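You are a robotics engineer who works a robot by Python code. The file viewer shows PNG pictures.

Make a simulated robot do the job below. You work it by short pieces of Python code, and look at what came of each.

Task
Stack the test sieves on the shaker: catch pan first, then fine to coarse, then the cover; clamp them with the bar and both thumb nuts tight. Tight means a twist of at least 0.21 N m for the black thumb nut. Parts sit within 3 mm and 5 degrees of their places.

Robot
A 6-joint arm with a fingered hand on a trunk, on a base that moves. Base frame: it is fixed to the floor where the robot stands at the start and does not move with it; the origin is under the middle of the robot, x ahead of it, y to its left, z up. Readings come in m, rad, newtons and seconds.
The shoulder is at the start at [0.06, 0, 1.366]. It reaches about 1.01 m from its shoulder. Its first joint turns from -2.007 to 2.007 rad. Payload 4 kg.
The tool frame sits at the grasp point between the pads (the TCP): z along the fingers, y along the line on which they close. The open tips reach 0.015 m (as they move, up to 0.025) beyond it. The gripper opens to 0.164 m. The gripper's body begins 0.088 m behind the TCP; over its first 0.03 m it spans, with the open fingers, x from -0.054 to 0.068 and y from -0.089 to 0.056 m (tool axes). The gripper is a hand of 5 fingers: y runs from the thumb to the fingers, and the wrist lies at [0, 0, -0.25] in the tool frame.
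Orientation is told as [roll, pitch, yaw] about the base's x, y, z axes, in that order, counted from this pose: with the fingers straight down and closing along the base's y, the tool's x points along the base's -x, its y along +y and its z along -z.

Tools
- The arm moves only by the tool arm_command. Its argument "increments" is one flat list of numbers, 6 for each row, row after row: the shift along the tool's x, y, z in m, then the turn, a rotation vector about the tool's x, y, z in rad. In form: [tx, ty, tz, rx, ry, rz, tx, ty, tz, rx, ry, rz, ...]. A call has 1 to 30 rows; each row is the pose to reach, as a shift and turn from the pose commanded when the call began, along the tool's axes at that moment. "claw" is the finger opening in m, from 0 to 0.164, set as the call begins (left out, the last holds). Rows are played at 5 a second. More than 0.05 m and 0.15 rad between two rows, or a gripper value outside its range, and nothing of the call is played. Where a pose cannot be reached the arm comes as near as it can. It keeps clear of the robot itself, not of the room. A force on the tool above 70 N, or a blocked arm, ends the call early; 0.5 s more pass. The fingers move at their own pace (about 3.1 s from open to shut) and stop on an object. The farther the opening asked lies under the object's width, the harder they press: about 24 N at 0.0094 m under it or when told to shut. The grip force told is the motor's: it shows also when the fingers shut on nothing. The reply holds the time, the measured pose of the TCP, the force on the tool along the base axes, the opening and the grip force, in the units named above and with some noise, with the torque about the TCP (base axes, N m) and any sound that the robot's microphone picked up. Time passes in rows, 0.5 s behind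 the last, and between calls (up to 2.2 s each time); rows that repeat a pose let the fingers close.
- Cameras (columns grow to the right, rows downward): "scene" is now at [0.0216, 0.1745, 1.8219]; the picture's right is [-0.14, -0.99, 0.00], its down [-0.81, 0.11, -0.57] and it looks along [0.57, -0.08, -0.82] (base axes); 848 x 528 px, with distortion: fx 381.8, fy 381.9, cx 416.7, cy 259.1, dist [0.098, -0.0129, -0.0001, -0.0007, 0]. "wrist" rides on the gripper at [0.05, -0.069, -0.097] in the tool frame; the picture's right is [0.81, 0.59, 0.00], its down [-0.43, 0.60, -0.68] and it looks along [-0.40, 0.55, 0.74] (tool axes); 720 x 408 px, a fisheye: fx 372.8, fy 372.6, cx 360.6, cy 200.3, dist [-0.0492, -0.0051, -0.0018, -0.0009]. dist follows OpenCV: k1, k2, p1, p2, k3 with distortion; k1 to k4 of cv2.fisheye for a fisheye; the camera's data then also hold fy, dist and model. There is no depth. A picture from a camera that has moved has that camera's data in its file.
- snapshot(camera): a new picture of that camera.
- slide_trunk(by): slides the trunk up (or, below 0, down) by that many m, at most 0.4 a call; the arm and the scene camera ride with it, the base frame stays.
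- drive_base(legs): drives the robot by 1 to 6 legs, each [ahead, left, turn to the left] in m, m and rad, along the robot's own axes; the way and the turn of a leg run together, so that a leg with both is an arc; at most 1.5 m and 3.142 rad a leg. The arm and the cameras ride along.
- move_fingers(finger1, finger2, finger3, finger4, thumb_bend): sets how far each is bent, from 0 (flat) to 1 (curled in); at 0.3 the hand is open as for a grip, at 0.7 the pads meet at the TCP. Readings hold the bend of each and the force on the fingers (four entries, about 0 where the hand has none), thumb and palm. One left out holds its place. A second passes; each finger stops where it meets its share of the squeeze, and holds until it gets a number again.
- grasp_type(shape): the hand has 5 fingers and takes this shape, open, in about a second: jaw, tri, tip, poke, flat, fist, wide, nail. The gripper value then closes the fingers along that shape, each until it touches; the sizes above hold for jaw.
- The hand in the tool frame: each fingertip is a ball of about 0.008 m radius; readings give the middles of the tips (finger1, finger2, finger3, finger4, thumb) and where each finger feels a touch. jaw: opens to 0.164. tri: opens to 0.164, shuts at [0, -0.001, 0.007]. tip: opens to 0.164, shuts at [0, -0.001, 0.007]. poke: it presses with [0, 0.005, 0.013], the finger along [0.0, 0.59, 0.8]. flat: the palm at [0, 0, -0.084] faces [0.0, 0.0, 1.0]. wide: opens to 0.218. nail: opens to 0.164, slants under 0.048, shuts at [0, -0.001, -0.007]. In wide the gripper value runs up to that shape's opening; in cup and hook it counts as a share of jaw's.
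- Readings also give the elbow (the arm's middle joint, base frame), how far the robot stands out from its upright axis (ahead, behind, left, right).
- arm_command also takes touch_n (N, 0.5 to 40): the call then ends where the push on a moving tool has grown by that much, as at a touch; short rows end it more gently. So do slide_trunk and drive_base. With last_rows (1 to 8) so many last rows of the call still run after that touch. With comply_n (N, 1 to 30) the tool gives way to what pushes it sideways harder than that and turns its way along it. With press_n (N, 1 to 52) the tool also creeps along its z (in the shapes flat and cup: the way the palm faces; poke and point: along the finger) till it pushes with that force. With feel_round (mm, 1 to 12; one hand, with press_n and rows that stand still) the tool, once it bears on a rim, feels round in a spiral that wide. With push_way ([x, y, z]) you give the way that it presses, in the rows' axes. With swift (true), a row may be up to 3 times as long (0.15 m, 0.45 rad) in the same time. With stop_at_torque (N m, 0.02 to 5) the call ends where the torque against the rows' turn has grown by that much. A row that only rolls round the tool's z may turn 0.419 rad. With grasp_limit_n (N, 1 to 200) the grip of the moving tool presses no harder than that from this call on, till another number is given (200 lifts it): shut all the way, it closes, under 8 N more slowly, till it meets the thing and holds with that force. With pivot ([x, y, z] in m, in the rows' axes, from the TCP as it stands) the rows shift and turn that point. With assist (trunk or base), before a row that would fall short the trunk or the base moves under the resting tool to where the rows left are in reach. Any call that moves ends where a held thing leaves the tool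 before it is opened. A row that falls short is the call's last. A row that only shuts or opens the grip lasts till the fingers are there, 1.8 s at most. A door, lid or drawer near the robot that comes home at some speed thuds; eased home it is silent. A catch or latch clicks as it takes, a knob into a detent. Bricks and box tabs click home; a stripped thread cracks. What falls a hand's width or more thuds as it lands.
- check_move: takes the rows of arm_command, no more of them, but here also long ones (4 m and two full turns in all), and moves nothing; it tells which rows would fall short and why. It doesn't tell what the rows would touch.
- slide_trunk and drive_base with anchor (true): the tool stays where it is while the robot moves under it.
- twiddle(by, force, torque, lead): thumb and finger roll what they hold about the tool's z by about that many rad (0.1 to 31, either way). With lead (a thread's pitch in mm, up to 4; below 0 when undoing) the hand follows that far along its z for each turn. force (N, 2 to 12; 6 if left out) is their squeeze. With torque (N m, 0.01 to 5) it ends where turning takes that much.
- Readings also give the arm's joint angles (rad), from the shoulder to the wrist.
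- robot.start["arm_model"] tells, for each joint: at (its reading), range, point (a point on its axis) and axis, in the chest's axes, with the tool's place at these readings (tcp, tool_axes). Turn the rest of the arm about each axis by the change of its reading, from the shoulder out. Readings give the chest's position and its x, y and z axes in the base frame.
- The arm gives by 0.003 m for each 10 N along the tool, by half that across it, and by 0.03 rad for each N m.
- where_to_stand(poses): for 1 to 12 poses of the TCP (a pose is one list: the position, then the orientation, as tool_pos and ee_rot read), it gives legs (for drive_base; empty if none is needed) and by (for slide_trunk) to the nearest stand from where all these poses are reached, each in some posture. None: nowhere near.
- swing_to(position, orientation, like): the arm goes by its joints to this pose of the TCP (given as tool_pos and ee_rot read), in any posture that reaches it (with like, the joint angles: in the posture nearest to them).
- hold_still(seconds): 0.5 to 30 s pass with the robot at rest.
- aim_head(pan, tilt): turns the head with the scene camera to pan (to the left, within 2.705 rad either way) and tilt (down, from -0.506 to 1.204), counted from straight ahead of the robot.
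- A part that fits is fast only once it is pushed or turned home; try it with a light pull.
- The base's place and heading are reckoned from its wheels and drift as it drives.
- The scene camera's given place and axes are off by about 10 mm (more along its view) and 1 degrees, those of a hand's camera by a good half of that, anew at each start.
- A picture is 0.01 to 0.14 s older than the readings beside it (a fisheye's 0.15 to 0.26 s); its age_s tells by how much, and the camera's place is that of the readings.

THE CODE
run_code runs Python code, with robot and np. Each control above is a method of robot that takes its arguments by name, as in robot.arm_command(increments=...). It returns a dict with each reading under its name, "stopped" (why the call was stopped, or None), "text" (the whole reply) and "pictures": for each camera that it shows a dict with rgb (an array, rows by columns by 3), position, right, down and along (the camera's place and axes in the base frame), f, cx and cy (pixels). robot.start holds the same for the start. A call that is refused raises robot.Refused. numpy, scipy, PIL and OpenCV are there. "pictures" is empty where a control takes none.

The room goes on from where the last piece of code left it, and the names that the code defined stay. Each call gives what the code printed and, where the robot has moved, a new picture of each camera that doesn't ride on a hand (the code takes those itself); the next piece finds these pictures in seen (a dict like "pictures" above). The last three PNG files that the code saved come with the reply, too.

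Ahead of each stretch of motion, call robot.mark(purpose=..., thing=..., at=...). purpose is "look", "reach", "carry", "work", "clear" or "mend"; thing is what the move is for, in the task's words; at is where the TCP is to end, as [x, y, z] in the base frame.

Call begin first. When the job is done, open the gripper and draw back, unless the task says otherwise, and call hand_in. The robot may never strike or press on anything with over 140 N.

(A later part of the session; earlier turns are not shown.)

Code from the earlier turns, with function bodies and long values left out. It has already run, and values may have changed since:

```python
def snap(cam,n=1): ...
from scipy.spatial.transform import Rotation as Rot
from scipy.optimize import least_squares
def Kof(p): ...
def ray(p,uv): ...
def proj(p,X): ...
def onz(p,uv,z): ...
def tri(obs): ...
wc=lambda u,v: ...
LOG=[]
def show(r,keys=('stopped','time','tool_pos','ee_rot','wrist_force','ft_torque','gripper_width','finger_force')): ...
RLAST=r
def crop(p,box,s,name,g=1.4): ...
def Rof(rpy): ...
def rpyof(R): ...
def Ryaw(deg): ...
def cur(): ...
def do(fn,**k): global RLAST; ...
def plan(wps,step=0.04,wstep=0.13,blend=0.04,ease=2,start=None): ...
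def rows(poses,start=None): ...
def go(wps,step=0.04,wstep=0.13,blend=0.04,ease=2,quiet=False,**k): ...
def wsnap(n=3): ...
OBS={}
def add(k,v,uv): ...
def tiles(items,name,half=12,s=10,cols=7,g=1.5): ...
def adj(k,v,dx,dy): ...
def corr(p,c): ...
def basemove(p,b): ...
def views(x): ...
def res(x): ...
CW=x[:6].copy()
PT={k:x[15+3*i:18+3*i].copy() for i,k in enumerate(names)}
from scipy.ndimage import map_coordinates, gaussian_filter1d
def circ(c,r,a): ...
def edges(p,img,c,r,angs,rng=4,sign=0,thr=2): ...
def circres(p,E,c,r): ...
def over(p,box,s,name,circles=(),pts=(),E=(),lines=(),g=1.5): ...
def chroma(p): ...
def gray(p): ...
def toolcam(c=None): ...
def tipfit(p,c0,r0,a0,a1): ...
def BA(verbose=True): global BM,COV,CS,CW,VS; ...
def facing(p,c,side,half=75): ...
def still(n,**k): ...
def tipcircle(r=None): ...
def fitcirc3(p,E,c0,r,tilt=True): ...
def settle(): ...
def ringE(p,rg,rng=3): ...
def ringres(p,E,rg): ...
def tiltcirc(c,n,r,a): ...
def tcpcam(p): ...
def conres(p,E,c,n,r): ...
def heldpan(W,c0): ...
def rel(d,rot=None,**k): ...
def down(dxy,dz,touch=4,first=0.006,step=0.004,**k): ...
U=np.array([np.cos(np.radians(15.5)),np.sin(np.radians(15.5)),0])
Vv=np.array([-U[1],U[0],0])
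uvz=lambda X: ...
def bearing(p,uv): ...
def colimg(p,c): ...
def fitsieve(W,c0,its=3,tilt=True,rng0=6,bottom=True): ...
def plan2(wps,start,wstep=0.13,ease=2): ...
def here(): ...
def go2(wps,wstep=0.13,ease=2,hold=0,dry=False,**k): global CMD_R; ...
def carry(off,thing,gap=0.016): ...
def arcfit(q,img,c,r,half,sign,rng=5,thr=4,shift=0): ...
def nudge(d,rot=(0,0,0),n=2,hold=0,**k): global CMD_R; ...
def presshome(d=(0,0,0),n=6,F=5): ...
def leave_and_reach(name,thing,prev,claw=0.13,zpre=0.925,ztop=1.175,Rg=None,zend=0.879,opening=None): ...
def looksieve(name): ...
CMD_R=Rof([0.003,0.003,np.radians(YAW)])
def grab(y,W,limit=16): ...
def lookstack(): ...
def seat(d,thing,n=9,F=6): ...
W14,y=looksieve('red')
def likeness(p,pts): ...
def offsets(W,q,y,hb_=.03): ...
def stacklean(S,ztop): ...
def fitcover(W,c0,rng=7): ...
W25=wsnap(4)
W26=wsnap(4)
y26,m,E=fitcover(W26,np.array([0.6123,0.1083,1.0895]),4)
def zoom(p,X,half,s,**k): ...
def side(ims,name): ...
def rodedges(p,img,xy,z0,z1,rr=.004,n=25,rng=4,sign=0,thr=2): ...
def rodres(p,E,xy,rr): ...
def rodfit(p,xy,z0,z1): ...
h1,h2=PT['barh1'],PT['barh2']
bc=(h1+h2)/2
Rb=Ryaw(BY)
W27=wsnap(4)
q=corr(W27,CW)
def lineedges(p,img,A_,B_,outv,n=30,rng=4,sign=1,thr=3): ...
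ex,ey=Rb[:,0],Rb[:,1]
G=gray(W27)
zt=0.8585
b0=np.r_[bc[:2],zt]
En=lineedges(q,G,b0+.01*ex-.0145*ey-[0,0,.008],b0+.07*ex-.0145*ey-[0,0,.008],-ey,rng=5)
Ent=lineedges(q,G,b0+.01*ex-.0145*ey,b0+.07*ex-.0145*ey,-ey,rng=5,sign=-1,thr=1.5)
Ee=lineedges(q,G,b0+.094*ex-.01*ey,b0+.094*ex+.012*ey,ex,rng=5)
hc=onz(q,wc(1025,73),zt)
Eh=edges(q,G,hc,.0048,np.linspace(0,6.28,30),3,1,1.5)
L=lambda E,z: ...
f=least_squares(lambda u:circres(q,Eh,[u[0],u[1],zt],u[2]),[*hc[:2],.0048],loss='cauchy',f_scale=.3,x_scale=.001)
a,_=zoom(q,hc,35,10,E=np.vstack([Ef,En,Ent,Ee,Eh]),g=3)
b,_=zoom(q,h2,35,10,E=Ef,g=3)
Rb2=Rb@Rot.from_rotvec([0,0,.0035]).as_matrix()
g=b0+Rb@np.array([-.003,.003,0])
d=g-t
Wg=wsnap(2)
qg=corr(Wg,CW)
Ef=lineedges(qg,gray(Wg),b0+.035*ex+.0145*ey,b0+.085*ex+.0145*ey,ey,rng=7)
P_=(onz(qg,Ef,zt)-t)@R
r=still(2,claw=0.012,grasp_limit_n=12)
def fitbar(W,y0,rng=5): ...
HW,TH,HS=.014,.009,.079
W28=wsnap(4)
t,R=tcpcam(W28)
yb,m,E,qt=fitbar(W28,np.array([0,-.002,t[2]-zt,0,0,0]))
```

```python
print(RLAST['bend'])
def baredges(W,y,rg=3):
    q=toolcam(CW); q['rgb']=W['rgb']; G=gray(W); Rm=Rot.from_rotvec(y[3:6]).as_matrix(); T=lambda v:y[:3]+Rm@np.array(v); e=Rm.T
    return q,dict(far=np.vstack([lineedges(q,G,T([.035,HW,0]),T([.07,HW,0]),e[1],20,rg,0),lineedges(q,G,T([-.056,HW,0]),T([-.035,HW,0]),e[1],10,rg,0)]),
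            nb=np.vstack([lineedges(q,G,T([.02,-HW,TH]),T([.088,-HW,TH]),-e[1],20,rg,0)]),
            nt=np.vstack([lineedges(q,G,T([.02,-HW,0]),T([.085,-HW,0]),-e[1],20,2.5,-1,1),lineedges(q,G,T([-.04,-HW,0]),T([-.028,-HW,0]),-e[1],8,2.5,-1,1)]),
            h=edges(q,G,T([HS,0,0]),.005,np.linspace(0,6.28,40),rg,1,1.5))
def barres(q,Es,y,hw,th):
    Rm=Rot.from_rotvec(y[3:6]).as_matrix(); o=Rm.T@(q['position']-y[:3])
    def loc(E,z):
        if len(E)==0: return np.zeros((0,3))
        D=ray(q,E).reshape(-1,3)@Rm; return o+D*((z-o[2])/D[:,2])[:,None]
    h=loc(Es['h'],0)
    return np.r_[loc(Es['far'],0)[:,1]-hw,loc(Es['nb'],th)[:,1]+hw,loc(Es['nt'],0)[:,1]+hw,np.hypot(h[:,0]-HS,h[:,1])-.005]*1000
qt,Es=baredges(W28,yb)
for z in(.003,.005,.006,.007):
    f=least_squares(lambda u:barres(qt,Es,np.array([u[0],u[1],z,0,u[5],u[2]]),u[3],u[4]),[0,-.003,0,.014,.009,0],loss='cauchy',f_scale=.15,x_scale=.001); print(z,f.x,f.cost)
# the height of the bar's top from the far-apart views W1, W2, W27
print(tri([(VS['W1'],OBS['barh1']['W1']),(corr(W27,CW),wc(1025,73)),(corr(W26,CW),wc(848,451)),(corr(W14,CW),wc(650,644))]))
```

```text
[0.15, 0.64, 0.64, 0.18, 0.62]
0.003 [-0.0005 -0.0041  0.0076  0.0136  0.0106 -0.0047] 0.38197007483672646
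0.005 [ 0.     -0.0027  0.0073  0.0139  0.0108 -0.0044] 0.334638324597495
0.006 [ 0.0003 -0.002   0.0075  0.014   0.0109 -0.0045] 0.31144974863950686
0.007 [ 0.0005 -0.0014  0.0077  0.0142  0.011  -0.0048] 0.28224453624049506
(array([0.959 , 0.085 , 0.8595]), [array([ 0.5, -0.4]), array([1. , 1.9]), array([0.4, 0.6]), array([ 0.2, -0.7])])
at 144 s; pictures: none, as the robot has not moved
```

```python
HW,TH=.014,.0108; YB=np.array([0,-.0027,.005,0,-.0045,.0073])
RODM=np.array([0.6108,0.1112,1.1174]); Rh=Ryaw(-73.9)
t,R=here(); g=RODM+[0,0,.016]-Rh@YB[:3]; print(g)
w=[(t+[0,0,.03],None,.015,.01),(t+[0,0,.08],None,.035,.03),(np.r_[g[:2]+0.15*U[:2]-0.02*Vv[:2],1.168],Ryaw(-95),.04,.04),(np.r_[g[:2],1.168],Rh,.035,.015),(g,None,.02,0)]
ps,txt=go2(w,dry=True,wstep=.13); print(len(ps),txt.split('\n')[0])
for p_,R_ in ps:
    tips=p_+(R_@np.array([[-.095,0,.015],[-.113,-.037,-.005],[.113,-.037,-.005]]).T).T
    dm=min(min(np.linalg.norm((x_-PT[k])[:2]) for k in('rodtopL','rodtopR')) for x_ in tips)
    if p_[2]<1.15: print(p_,round(dm,3))
robot.mark(purpose='carry',thing='bar',at=list(g-[0,0,.025]))
go2(w); settle(); print(RLAST['finger forces'],RLAST['bend'],RLAST['text'].split('\n')[4])
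W29=wsnap(4); S29=snap('scene',3); q=corr(W29,CW); t,R=tcpcam(W29); print(t,rpyof(R))
qt,Es=baredges(W29,YB)
RD=np.array([np.cos(np.radians(105.7)),np.sin(np.radians(105.7)),0]); RL,RR=RODM+.079*RD,RODM-.079*RD
over(q,(0,0,720,408),2,'a.png',[(RL,.004),(RR,.004),(y26[:3],.05)],E=np.vstack(list(Es.values())),g=2)
crop(S29,(405,190,525,320),8,'b.png')
```

```text
[0.6134 0.1119 1.1384]
20 every row is in reach
[0.8837 0.0593 0.8716] 0.136
[0.8837 0.0593 0.8835] 0.136
[0.8837 0.0593 0.902 ] 0.136
[0.8828 0.0599 0.9356] 0.135
[0.874  0.0652 0.9636] 0.126
[0.8607 0.0734 0.9882] 0.114
[0.8474 0.0815 1.0127] 0.105
[0.8341 0.0896 1.0373] 0.098
[0.8208 0.0977 1.0618] 0.093
[0.8075 0.1058 1.0864] 0.09
[0.7942 0.1139 1.111 ] 0.088
[0.7809 0.122  1.1355] 0.087
[0.6134 0.1119 1.1463] 0.019
[0.6134 0.1119 1.1384] 0.019
{'stopped': None, 'time': 148.4, 'tool_pos': [0.6107, 0.1096, 1.1387], 'ee_rot': [-0.001, 0.0, -1.294], 'wrist_force': [0.1, -0.5, 2.8], 'ft_torque': [-0.04, 0.01, 0.05], 'gripper_width': 0.0284, 'finger_force': 11.8}
   ['touch: [-, [0.0117, 0.0102, 0.0059], [-0.0119, 0.0104, 0.0062], -, [0.0009, -0.0179, 0.0061]]', "joints allow a turn about the tool's z of: [3.142, -2.793]"]
[0.0, 7.1, 6.9, 0.0, 13.3, 0.0] [0.17, 0.64, 0.64, 0.27, 0.63] mean force: [0.71, 0.36, 1.65]
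[0.6113 0.1106 1.1381] [ 0.0004  0.0014 -1.2936]
at 149 s; pictures: scene, a.png, b.png
```

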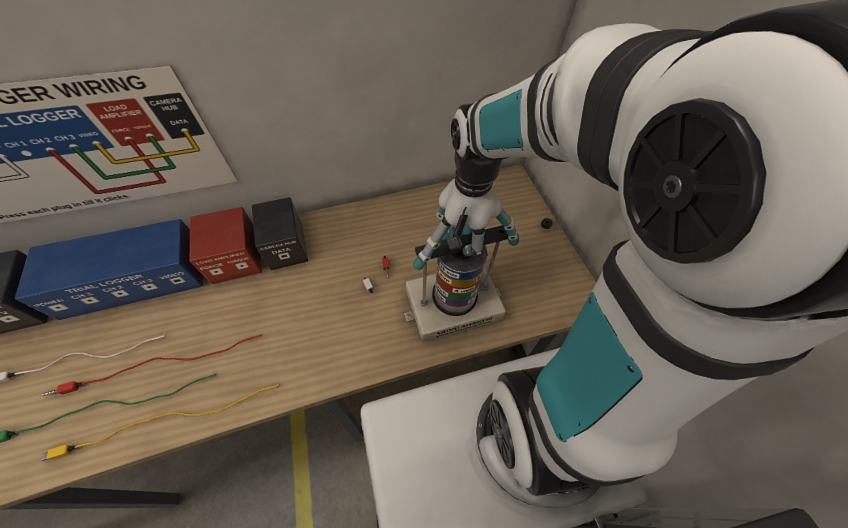

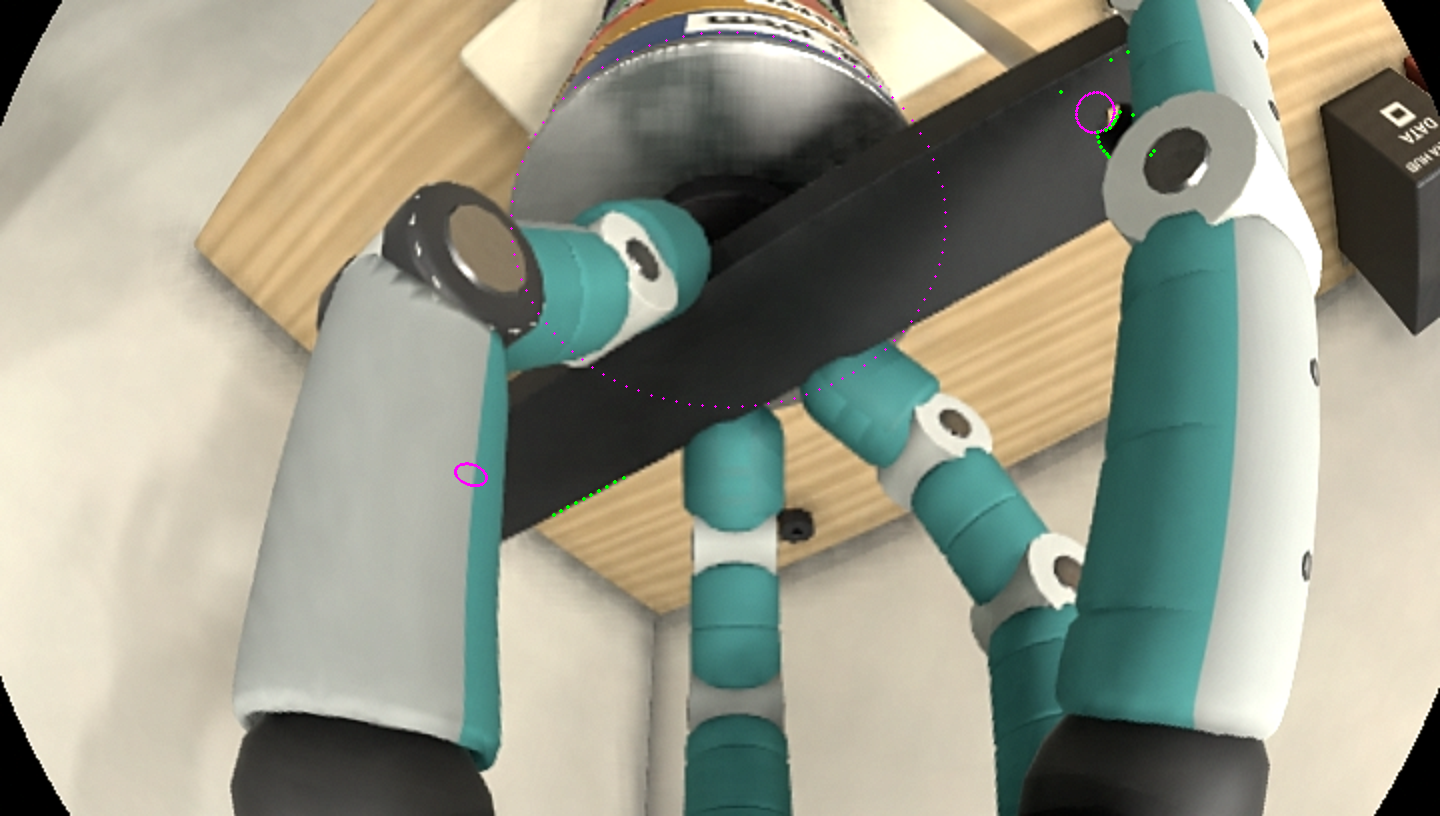

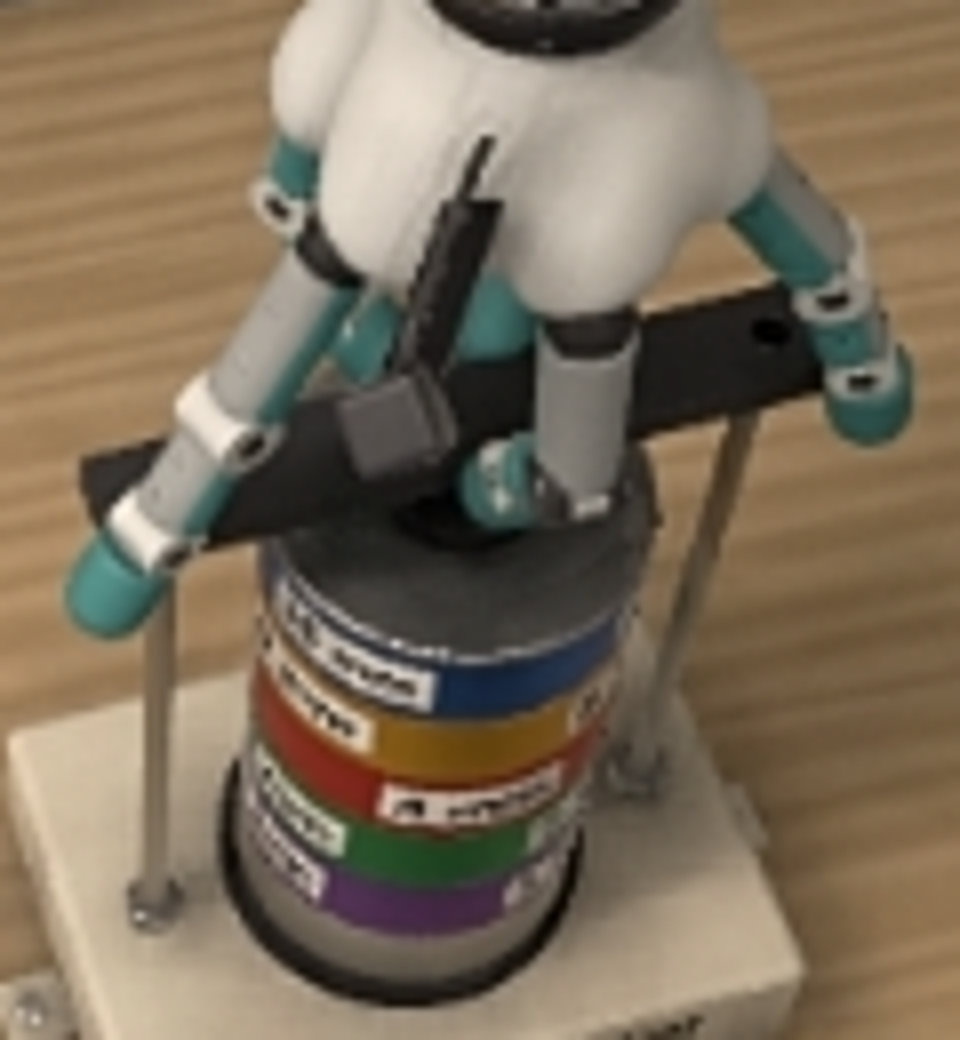

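```python
for fn,k,r_ in LOG[-6:]: print(fn,r_['time'],r_['tool_pos'],r_['wrist_force'],r_['ft_torque'],r_.get('mean force'),r_['fingertips'][1:3],r_['fingertips'][4])
yb,m,E,qt=fitbar(W29,YB+[0,-.0015,0,0,0,0]); print(yb,m)
qt,Es=baredges(W29,YB+[0,-.0018,0,0,0,0],4)
for z in(.005,.007,.009,.011):
    f=least_squares(lambda u:barres(qt,Es,np.array([u[0],u[1],z,u[3],u[4],u[2]]),HW,TH),[0,-.003,0,0,0],loss='cauchy',f_scale=.15,x_scale=.001); print(z,f.x,f.cost)
over(qt,(440,0,600,130),8,'a.png',E=np.vstack(list(Es.values())),g=1.6)
qt2=toolcam(CW); qt2['rgb']=W28['rgb']; over(qt2,(440,0,600,130),8,'b.png',E=np.vstack(list(Es.values())),g=1.6)
```

```text
hold_still 139.5 [0.889, 0.0567, 0.8975] [-0.2, 0.1, 0.2] [-0.01, 0.01, 0.01] [-0.17, 0.08, 0.29] [[0.0189, 0.026, 0.0052], [-0.0183, 0.0258, 0.0053]] [-0.0001, -0.0326, 0.0058]
arm_command 140.8 [0.8826, 0.0583, 0.8688] [-0.1, 0.2, -0.7] [-0.05, 0.02, 0.01] None [[0.0189, 0.026, 0.0052], [-0.0183, 0.0258, 0.0053]] [-0.0001, -0.0326, 0.0058]
arm_command 142.7 [0.8827, 0.0567, 0.8662] [0.9, -0.1, 3.8] [-0.08, -0.07, -0.03] [-0.12, -0.05, 1.87] [[0.0189, 0.0257, 0.0068], [-0.0193, 0.0266, 0.0067]] [-0.0001, -0.0326, 0.0058]
arm_command 144.1 [0.883, 0.0565, 0.8652] [1.2, -0.3, 2.2] [0.04, -0.02, -0.02] [0.5, -0.38, 3.42] [[0.0119, 0.0171, 0.0058], [-0.0115, 0.0176, 0.0062]] [0.0006, -0.0223, 0.0063]
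arm_command 148.4 [0.6107, 0.1096, 1.1387] [0.1, -0.5, 2.8] [-0.04, 0.01, 0.05] None [[0.0121, 0.0158, 0.0063], [-0.0121, 0.0163, 0.0059]] [0.0006, -0.0223, 0.0063]
hold_still 148.9 [0.6106, 0.1095, 1.1388] [0.9, -0.4, 1.7] [-0.06, -0.02, 0.02] [0.71, 0.36, 1.65] [[0.0121, 0.0158, 0.0063], [-0.0121, 0.0163, 0.0059]] [0.0006, -0.0223, 0.0063]
[ 0.0001 -0.004   0.0052 -0.0043 -0.0097  0.0071] 0.059
0.005 [ 0.0002 -0.0042  0.0081 -0.0013 -0.011 ] 0.3183257575536516
0.007 [ 0.0002 -0.0028 -0.0091 -0.0159  0.0115] 0.44588958583342386
0.009 [ 0.0003 -0.0013 -0.0258 -0.0313  0.0334] 0.7611504297510674
0.011 [ 0.0005  0.0004 -0.0478 -0.0189  0.0611] 1.008080647315872
at 149 s; pictures: a.png, b.png
```

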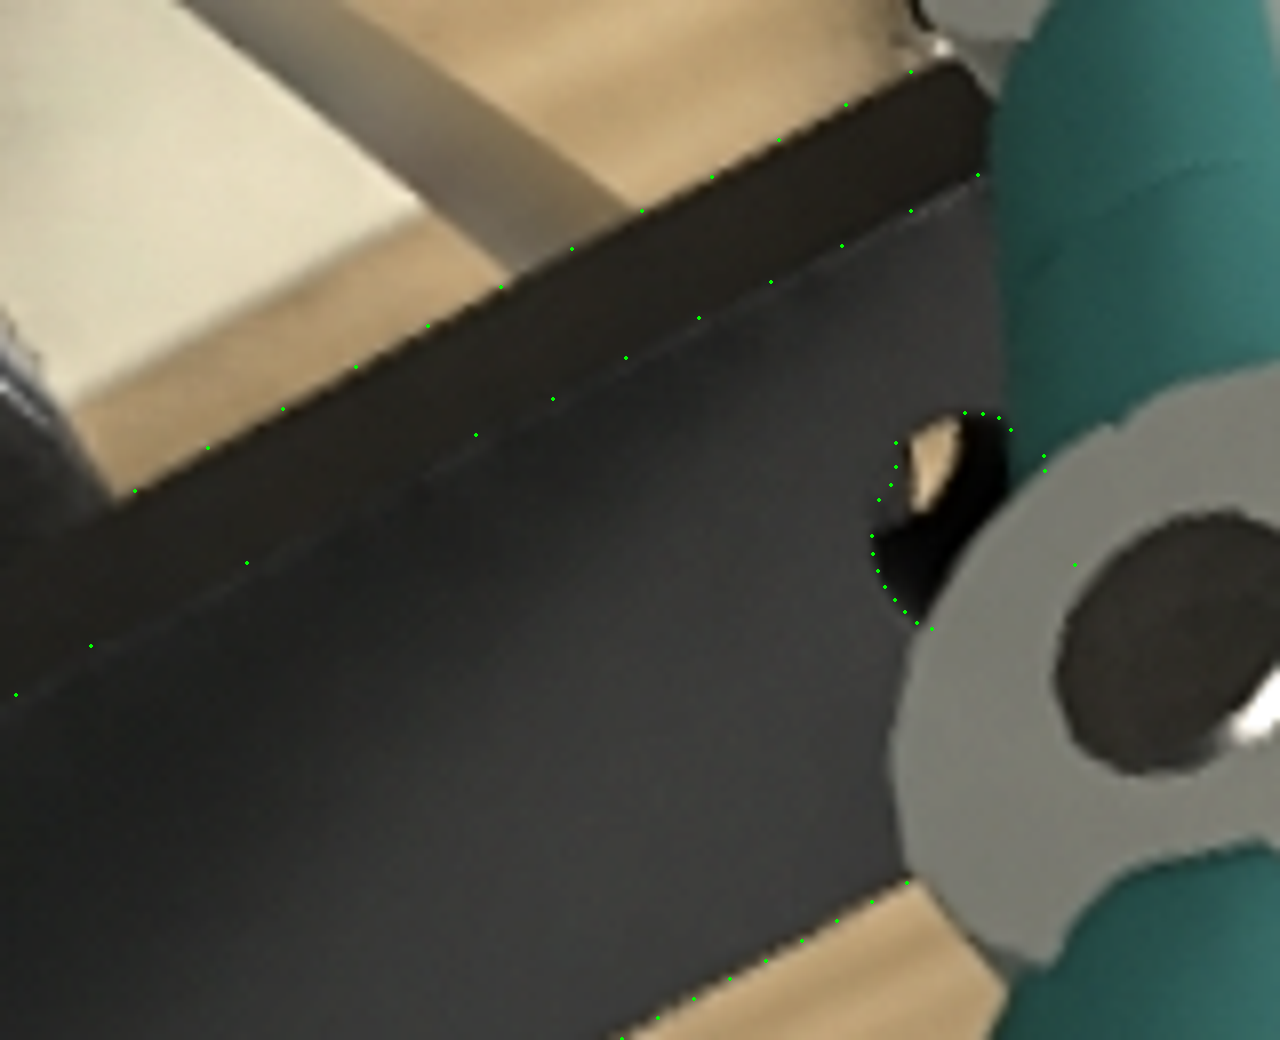

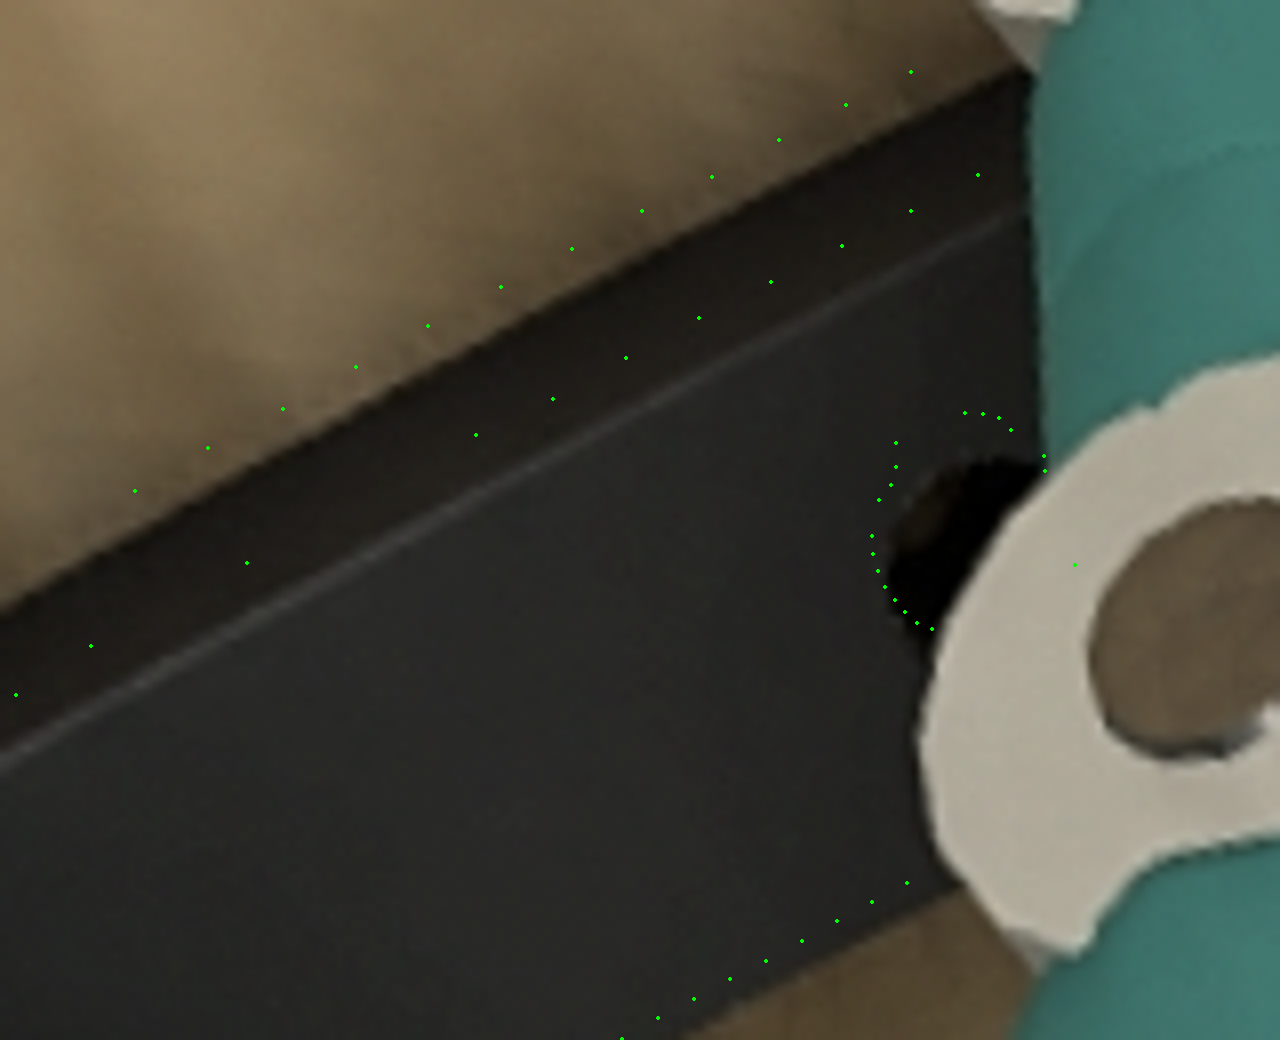

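```python
def stackarcs(W,zc=1.0895):
    q=corr(W,CW); c=np.array([.6124,.1095,zc]); out={}
    C=likeness(q,circ(c-[0,0,.0065],.05,facing(q,c,'near',35)))
    a=arcfit(q,C,c-[0,0,.003],.05,50,1,5,thr=4); a=arcfit(q,C,np.r_[a[0],zc-.003],.05,50,1,2,thr=4); out['cover/blue']=a
    b=arcfit(q,C,c-[0,0,.033],.05,42,-1,5,thr=4); out['blue/yel']=b
    return out
c25=fitcover(W25,np.array([0.6123,0.1083,1.0891]),3)[0]
for nm,W,cv in(('25',W25,c25),('26',W26,y26),('29',W29,None)):
    o=stackarcs(W); q_=corr(W,CW); print(nm,None if cv is None else cv[:3],{k:v[:3] for k,v in o.items()})
    for k_,X_,z0,z1 in(('L',RL,1.04 if nm!='26' else 1.075,1.097 if nm!='29' else 1.085),('R',RR,1.06,1.097)):
        if nm=='29' and k_=='R': continue
        print('   rod',k_,rodfit(q_,X_[:2],z0,z1)[:4])
q=corr(W29,CW); t,R=tcpcam(W29)
o=stackarcs(W29); over(q,(250,0,560,130),5,'a.png',E=np.vstack([v[3] for v in o.values()]),g=1.2)
print('holes',t+R@(yb[:3]+Rot.from_rotvec(yb[3:]).apply([HS,0,0])),t+R@(yb[:3]+Rot.from_rotvec(yb[3:]).apply([-HS,0,0])),'\nrods',RL,RR)
```

```text
25 [0.6123 0.1083 1.0891] {'cover/blue': (array([0.6121, 0.1085]), 23, np.float64(0.19)), 'blue/yel': (array([0.6128, 0.1083]), 31, np.float64(0.15))}
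   rod L (array([-0.0015,  0.004 ]), array([-0.6609,  0.7505]), np.float64(0.05), 47)
   rod R (array([-0.0016,  0.0039]), array([0.7154, 0.6987]), np.float64(0.07), 41)
Traceback (most recent call last):
  File "code31", line 6, in <lambda>
    f=least_squares(lambda u:circres(q,E,[u[0],u[1],c[2]],r),c[:2],loss='cauchy',f_scale=.3,x_scale=.001); return f.x,len(E),round(np.median(abs(f.fun)),2),E
                             ~~~~~~~^^^^^^^^^^^^^^^^^^^^^^^^
  File "code13", line 19, in circres
    X=onz(p,E,c[2]).reshape(-1,3); a=np.arctan2(X[:,1]-c[1],X[:,0]-c[0])
      ~~~^^^^^^^^^^
  File "code3", line 27, in onz
    d=ray(p,uv); o=np.array(p['position'])
  File "code3", line 12, in ray
    n=n.reshape(-1,2); d=np.c_[n,np.ones(len(n))]@camR(p).T
      ^^^^^^^^^
AttributeError: 'NoneType' object has no attribute 'reshape'
at 149 s; pictures: none, as the robot has not moved
```

```python
q=corr(W26,CW); print('26',y26[:3],'L',rodfit(q,RL[:2],1.075,1.097)[:4],'R',rodfit(q,RR[:2],1.06,1.097)[:4])
q=corr(W29,CW); t,R=tcpcam(W29); o=stackarcs(W29); print({k:v[:3] for k,v in o.items()}); print('rod L',rodfit(q,RL[:2],1.04,1.085)[:4])
over(q,(250,0,560,130),5,'a.png',E=np.vstack([v[3] for v in o.values()]),g=1.2)
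print('holes',t+R@(yb[:3]+Rot.from_rotvec(yb[3:]).apply([HS,0,0])),t+R@(yb[:3]+Rot.from_rotvec(yb[3:]).apply([-HS,0,0])),'\nrods',RL,RR)
```

```text
26 [0.6124 0.1099 1.0876] L (array([-0.0002,  0.0039]), array([-0.6384,  0.7697]), np.float64(0.03), 50) R (array([-0.0004,  0.0039]), array([0.7258, 0.6879]), np.float64(0.07), 49)
{'cover/blue': (array([0.612 , 0.1092]), 10, np.float64(0.1)), 'blue/yel': (array([0.6134, 0.1085]), 22, np.float64(0.21))}
rod L (array([-0.0017,  0.004 ]), array([-0.6443,  0.7647]), np.float64(0.05), 43)
holes [0.5864 0.1858 1.1322] [0.6285 0.0336 1.1335] 
rods [0.5894 0.1873 1.1174] [0.6322 0.0351 1.1174]
at 149 s; pictures: a.png
```

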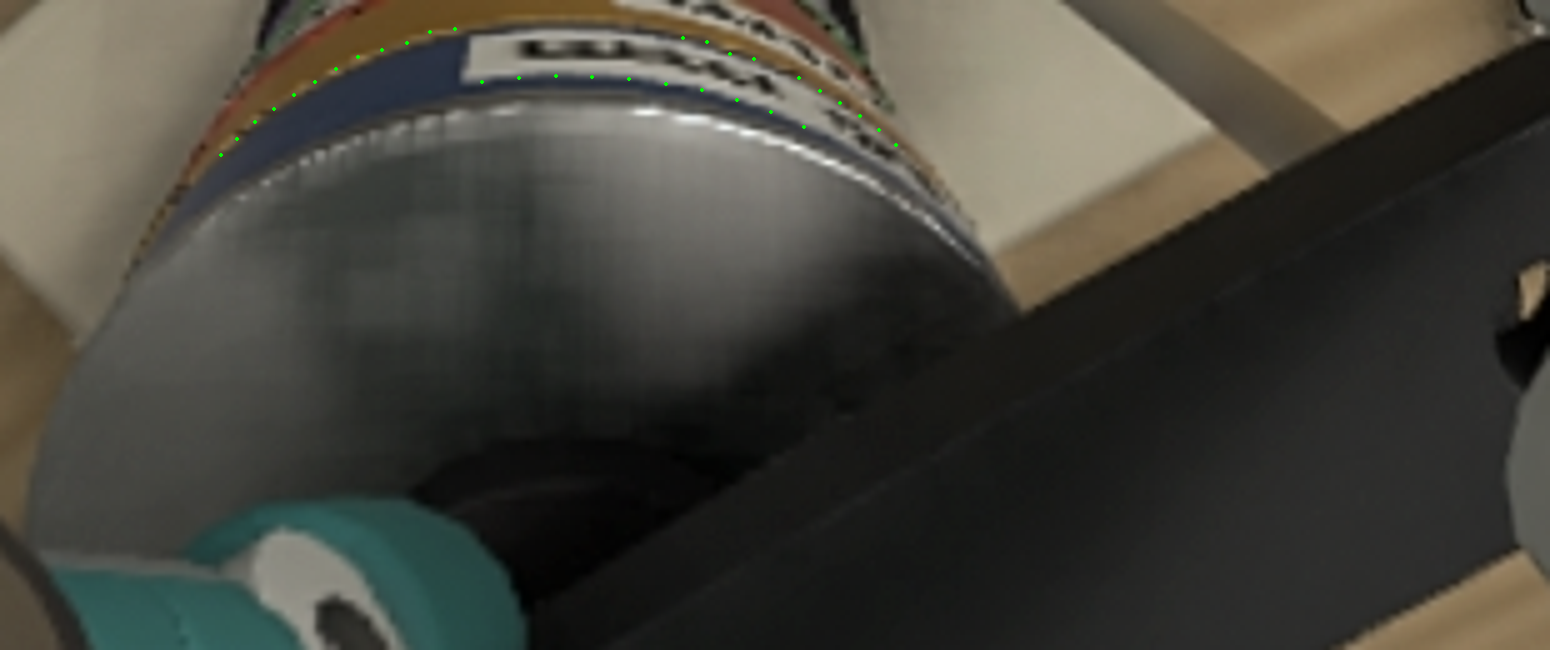

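```python
r=nudge([0.0037,-0.0004,-0.003],[0,0,0.004]); CMD_R=Rot.from_rotvec([0,0,.004]).as_matrix()@CMD_R; settle(); show(RLAST)
def barcheck():
    W=wsnap(4); q=corr(W,CW); t,R=tcpcam(W)
    yb_,m,E,qt=fitbar(W,yb,3); Rm=Rot.from_rotvec(yb_[3:])
    hl,hr=[t+R@(yb_[:3]+Rm.apply([s*HS,0,0])) for s in(1,-1)]
    b=stackarcs(W)['blue/yel']; mid=b[0]-[.0021,-.0008]; rf=rodfit(q,mid+.079*RD[:2],1.04,1.082)
    print(t,rpyof(R),'bar',yb_,m); print('arc',b[:3],'rodL resid',rf[:4])
    mid=mid+rf[0][0]*rf[1]*.7
    dL,dR=mid+.079*RD[:2]-hl[:2],mid-.079*RD[:2]-hr[:2]; print('dL',dL,'dR',dR,'z',hl[2],hr[2])
    over(q,(480,0,610,110),9,'a.png',[(np.r_[mid+.079*RD[:2],1.1174],.003)],g=1.8); return W,dL,dR
W30,dL,dR=barcheck()
```

```text
{'stopped': None, 'time': 150.3, 'tool_pos': [0.6144, 0.1094, 1.1322], 'ee_rot': [-0.001, 0.001, -1.287], 'wrist_force': [-2.9, 0.5, -2.0], 'ft_torque': [-0.04, 0.09, -0.04], 'gripper_width': 0.029, 'finger_force': 11.7}
   ['touch: [-, [0.0121, 0.0122, 0.0057], [-0.0134, 0.01, 0.0061], -, [0.0009, -0.0165, 0.0051]]', "joints allow a turn about the tool's z of: [3.142, -2.793]"]
{'stopped': None, 'time': 150.8, 'tool_pos': [0.6144, 0.1094, 1.1323], 'ee_rot': [-0.001, 0.001, -1.287], 'wrist_force': [-1.3, -0.3, -0.8], 'ft_torque': [0.0, 0.05, -0.03], 'gripper_width': 0.0289, 'finger_force': 11.9}
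   ['mean force: [-2.62, -0.27, -1.14]', 'touch: [-, [0.0133, 0.0104, 0.006], [-0.0132, 0.0101, 0.0058], -, [0.0004, -0.0169, 0.0063]]']
[0.6149 0.11   1.1344] [-0.0026 -0.0006 -1.286 ] bar [ 0.0001 -0.0039  0.0057  0.0021 -0.0176  0.0198] 0.051
arc (array([0.6135, 0.1086]), 16, np.float64(0.16)) rodL resid (array([0.0001, 0.0039]), array([-0.6579,  0.7531]), np.float64(0.05), 43)
dL [-0.0005  0.0003] dR [0.0009 0.0006] z 1.1272236583292896 1.1301211464152765
at 151 s; pictures: scene, a.png
```

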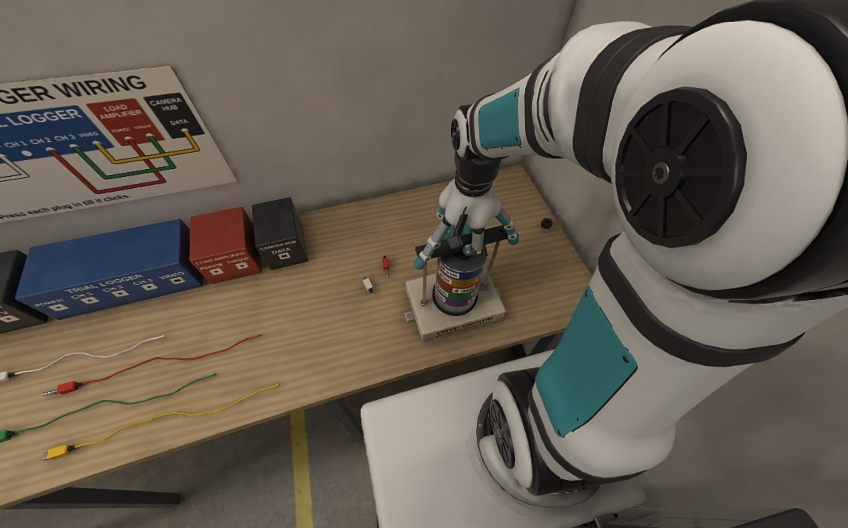

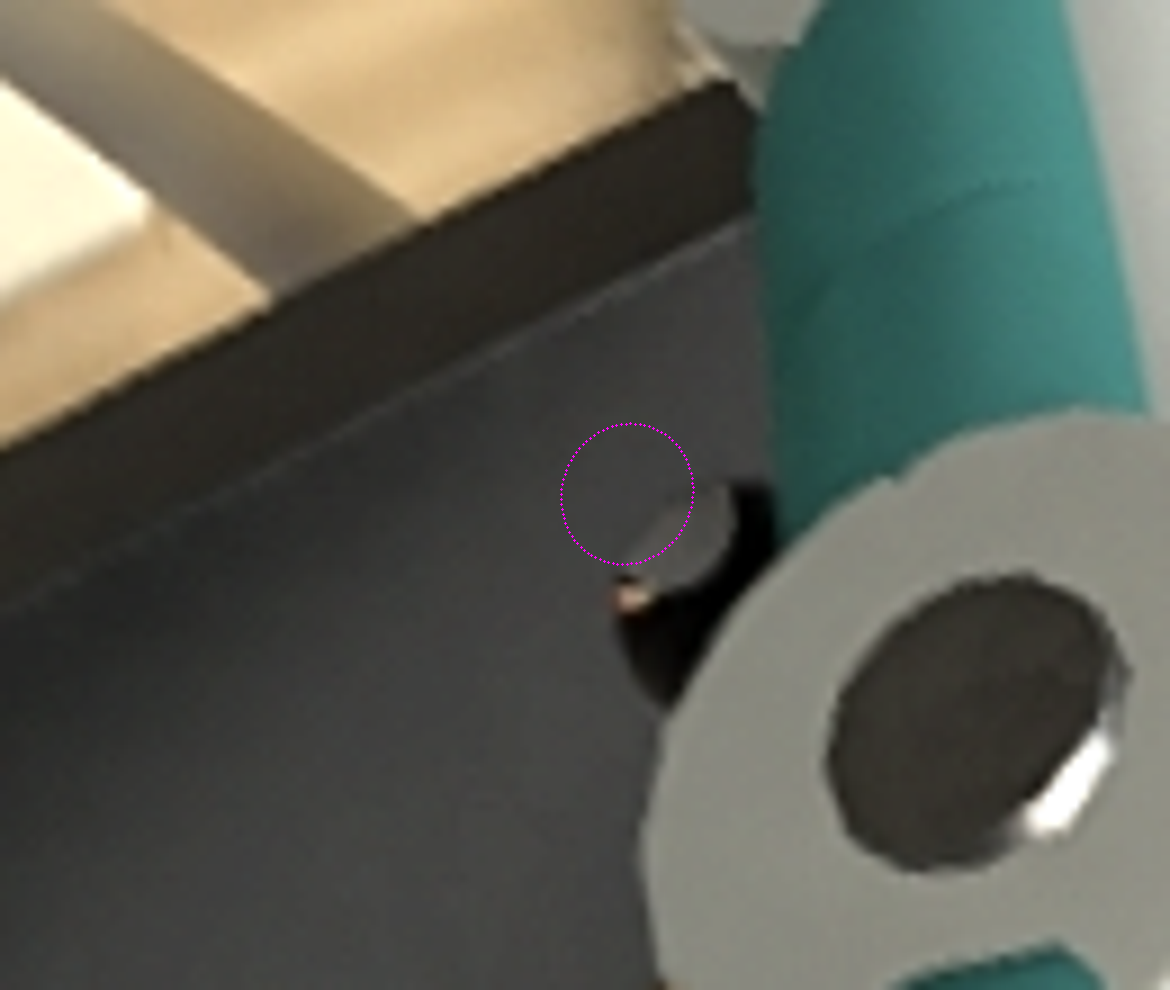

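```python
t,R=here(); robot.mark(purpose='work',thing='bar',at=list(t+[-.001,0,-0.02]))
ps=[(t+np.array([-.0009,-.0002,0]),R)]*13
r=do('arm_command',increments=rows(ps,(t,R)),press_n=5,comply_n=1.5); show(r); print('sank',t[2]-here()[0][2])
W31,dL,dR=barcheck()
S31=snap('scene',3); crop(S31,(405,190,525,320),8,'b.png')
```

```text
{'stopped': None, 'time': 153.6, 'tool_pos': [0.6147, 0.1083, 1.1192], 'ee_rot': [0.001, 0.001, -1.287], 'wrist_force': [-1.9, -0.4, 3.7], 'ft_torque': [-0.01, 0.04, 0.01], 'gripper_width': 0.0297, 'finger_force': 11.9}
   ['mean force: [-1.51, 0.09, -0.06]', 'touch: [-, [0.0106, 0.0107, 0.0052], [-0.0102, 0.0109, 0.0048], -, [0.0, -0.0166, 0.0064]]', "joints allow a turn about the tool's z of: [3.142, -2.793]"]
sank 0.015333259611753913
[0.6142 0.11   1.119 ] [-0.0012 -0.     -1.2846] bar [ 0.0004 -0.0032  0.0054 -0.0094 -0.0073  0.0175] 0.059
arc (array([0.6133, 0.1094]), 31, np.float64(0.26)) rodL resid (array([0.0001, 0.004 ]), array([-0.6616,  0.7499]), np.float64(0.04), 40)
dL [-0.0003  0.0007] dR [0.0005 0.0009] z 1.1130319373951723 1.1141691280058053
at 154 s; pictures: scene, a.png, b.png
```

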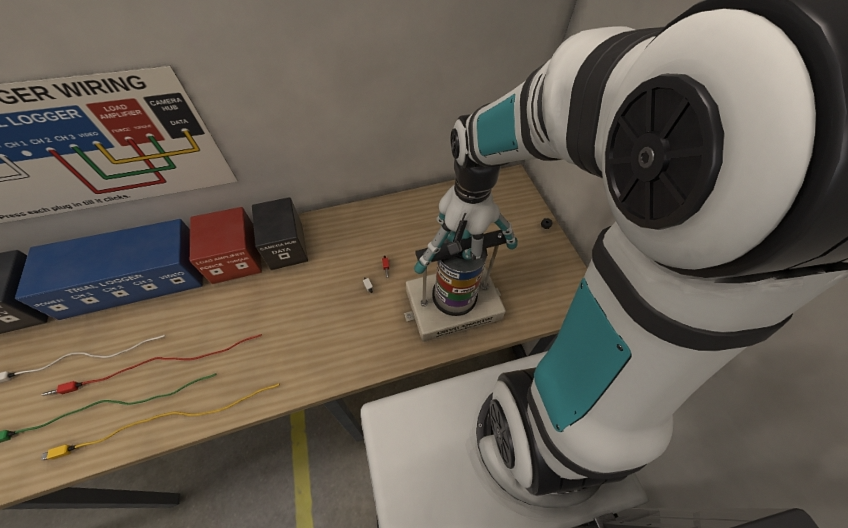

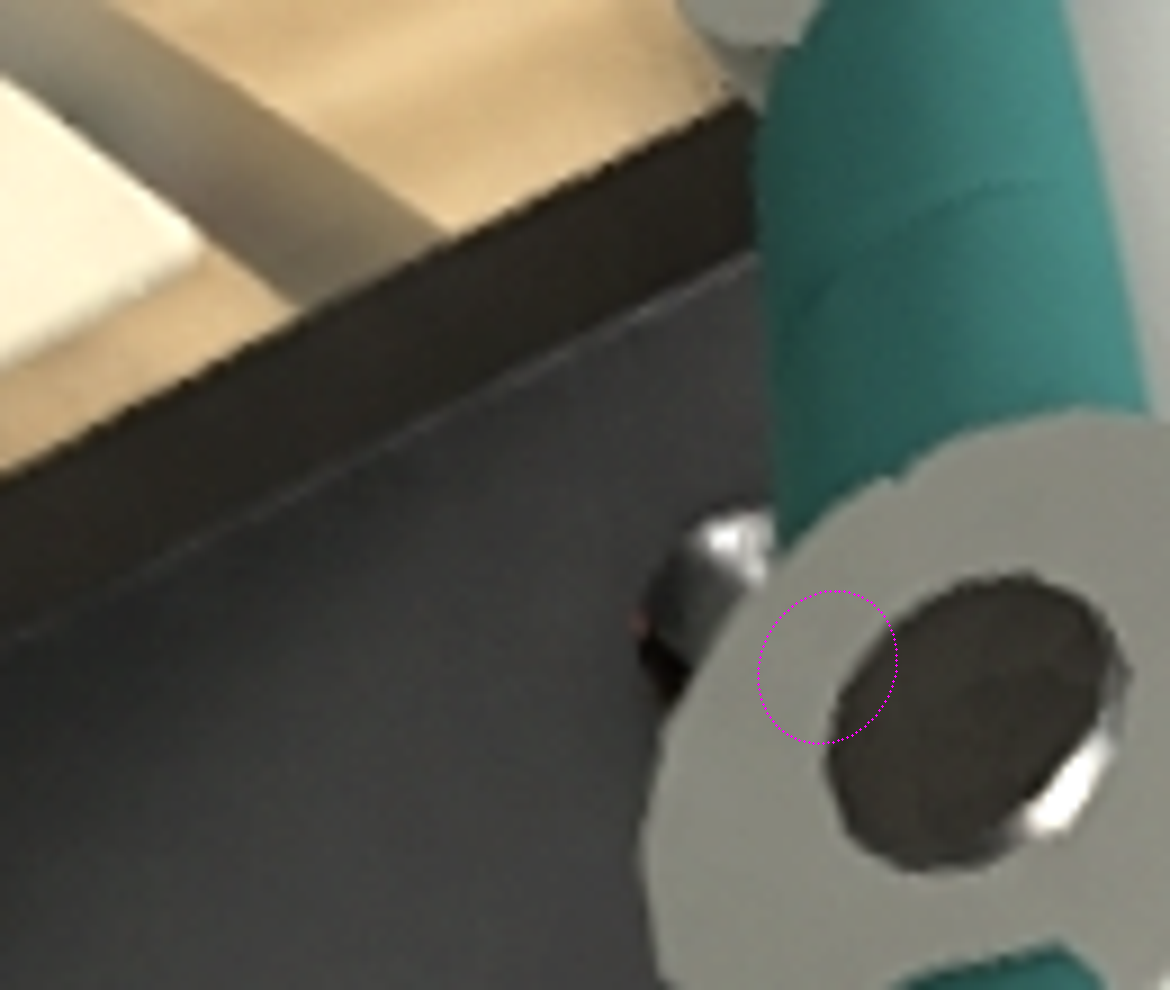

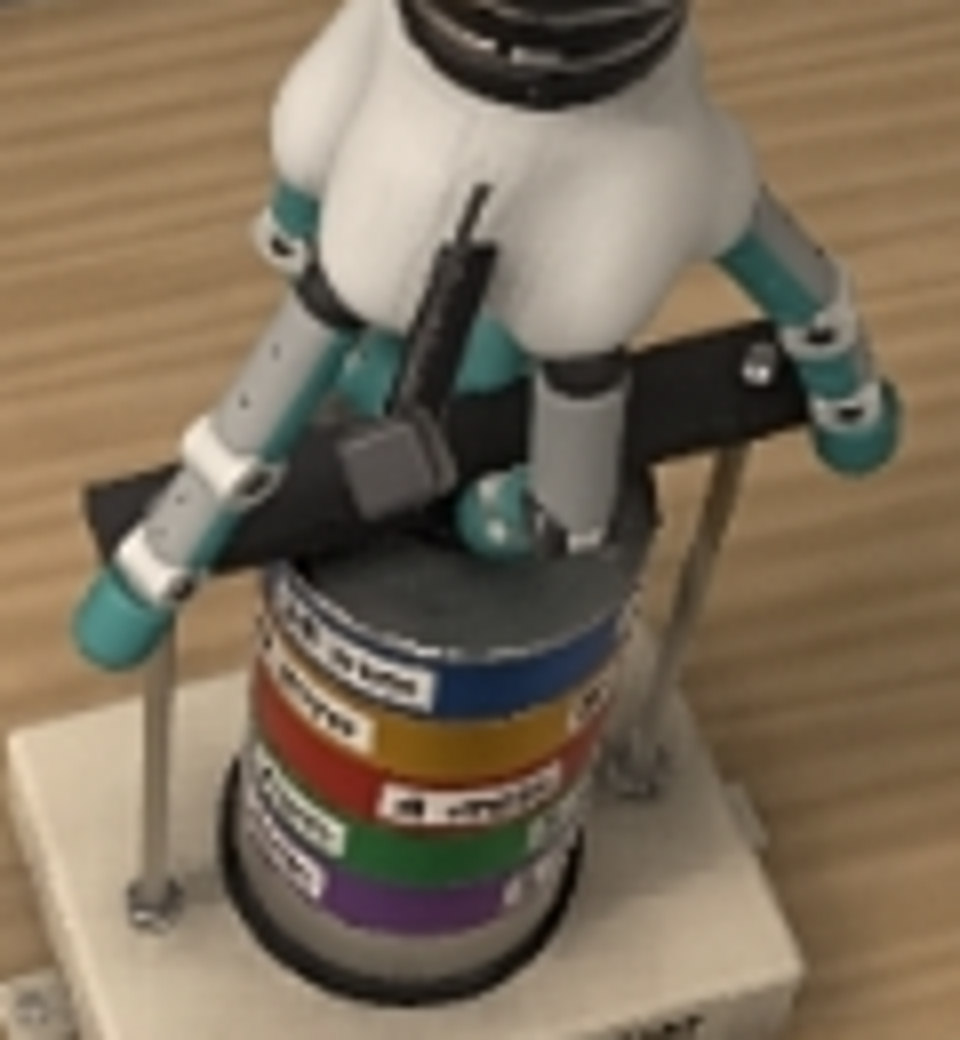

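```python
t,R=here()
ps=[(t+np.array([-.0009,.0002,0]),R)]*7
r=do('arm_command',increments=rows(ps,(t,R)),press_n=7,comply_n=1.0); show(r); print('sank',t[2]-here()[0][2])
W31,dL,dR=barcheck()
crop(W31,(250,20,520,220),5,'b.png',2.5)
```

```text
{'stopped': None, 'time': 155.2, 'tool_pos': [0.6144, 0.1083, 1.1188], 'ee_rot': [0.003, 0.001, -1.286], 'wrist_force': [0.6, -0.1, 6.0], 'ft_torque': [0.0, 0.02, 0.0], 'gripper_width': 0.0297, 'finger_force': 12.1}
   ['mean force: [-0.21, -0.4, 5.49]', 'touch: [-, [0.0103, 0.011, 0.005], [-0.0101, 0.0112, 0.0049], -, [-0.0001, -0.017, 0.0058]]', "joints allow a turn about the tool's z of: [3.142, -2.793]"]
sank 0.00033377164372438983
[0.6142 0.1092 1.1187] [ 0.0018  0.0008 -1.2868] bar [-0.0003 -0.0043  0.005  -0.0238 -0.0075 -0.0006] 0.101
arc (array([0.6131, 0.1084]), 29, np.float64(0.27)) rodL resid (array([-0.    ,  0.0039]), array([-0.659 ,  0.7521]), np.float64(0.03), 41)
dL [0.0017 0.0016] dR [0.0001 0.0012] z 1.1131878247372922 1.1142400846748246
at 155 s; pictures: scene, a.png, b.png
```

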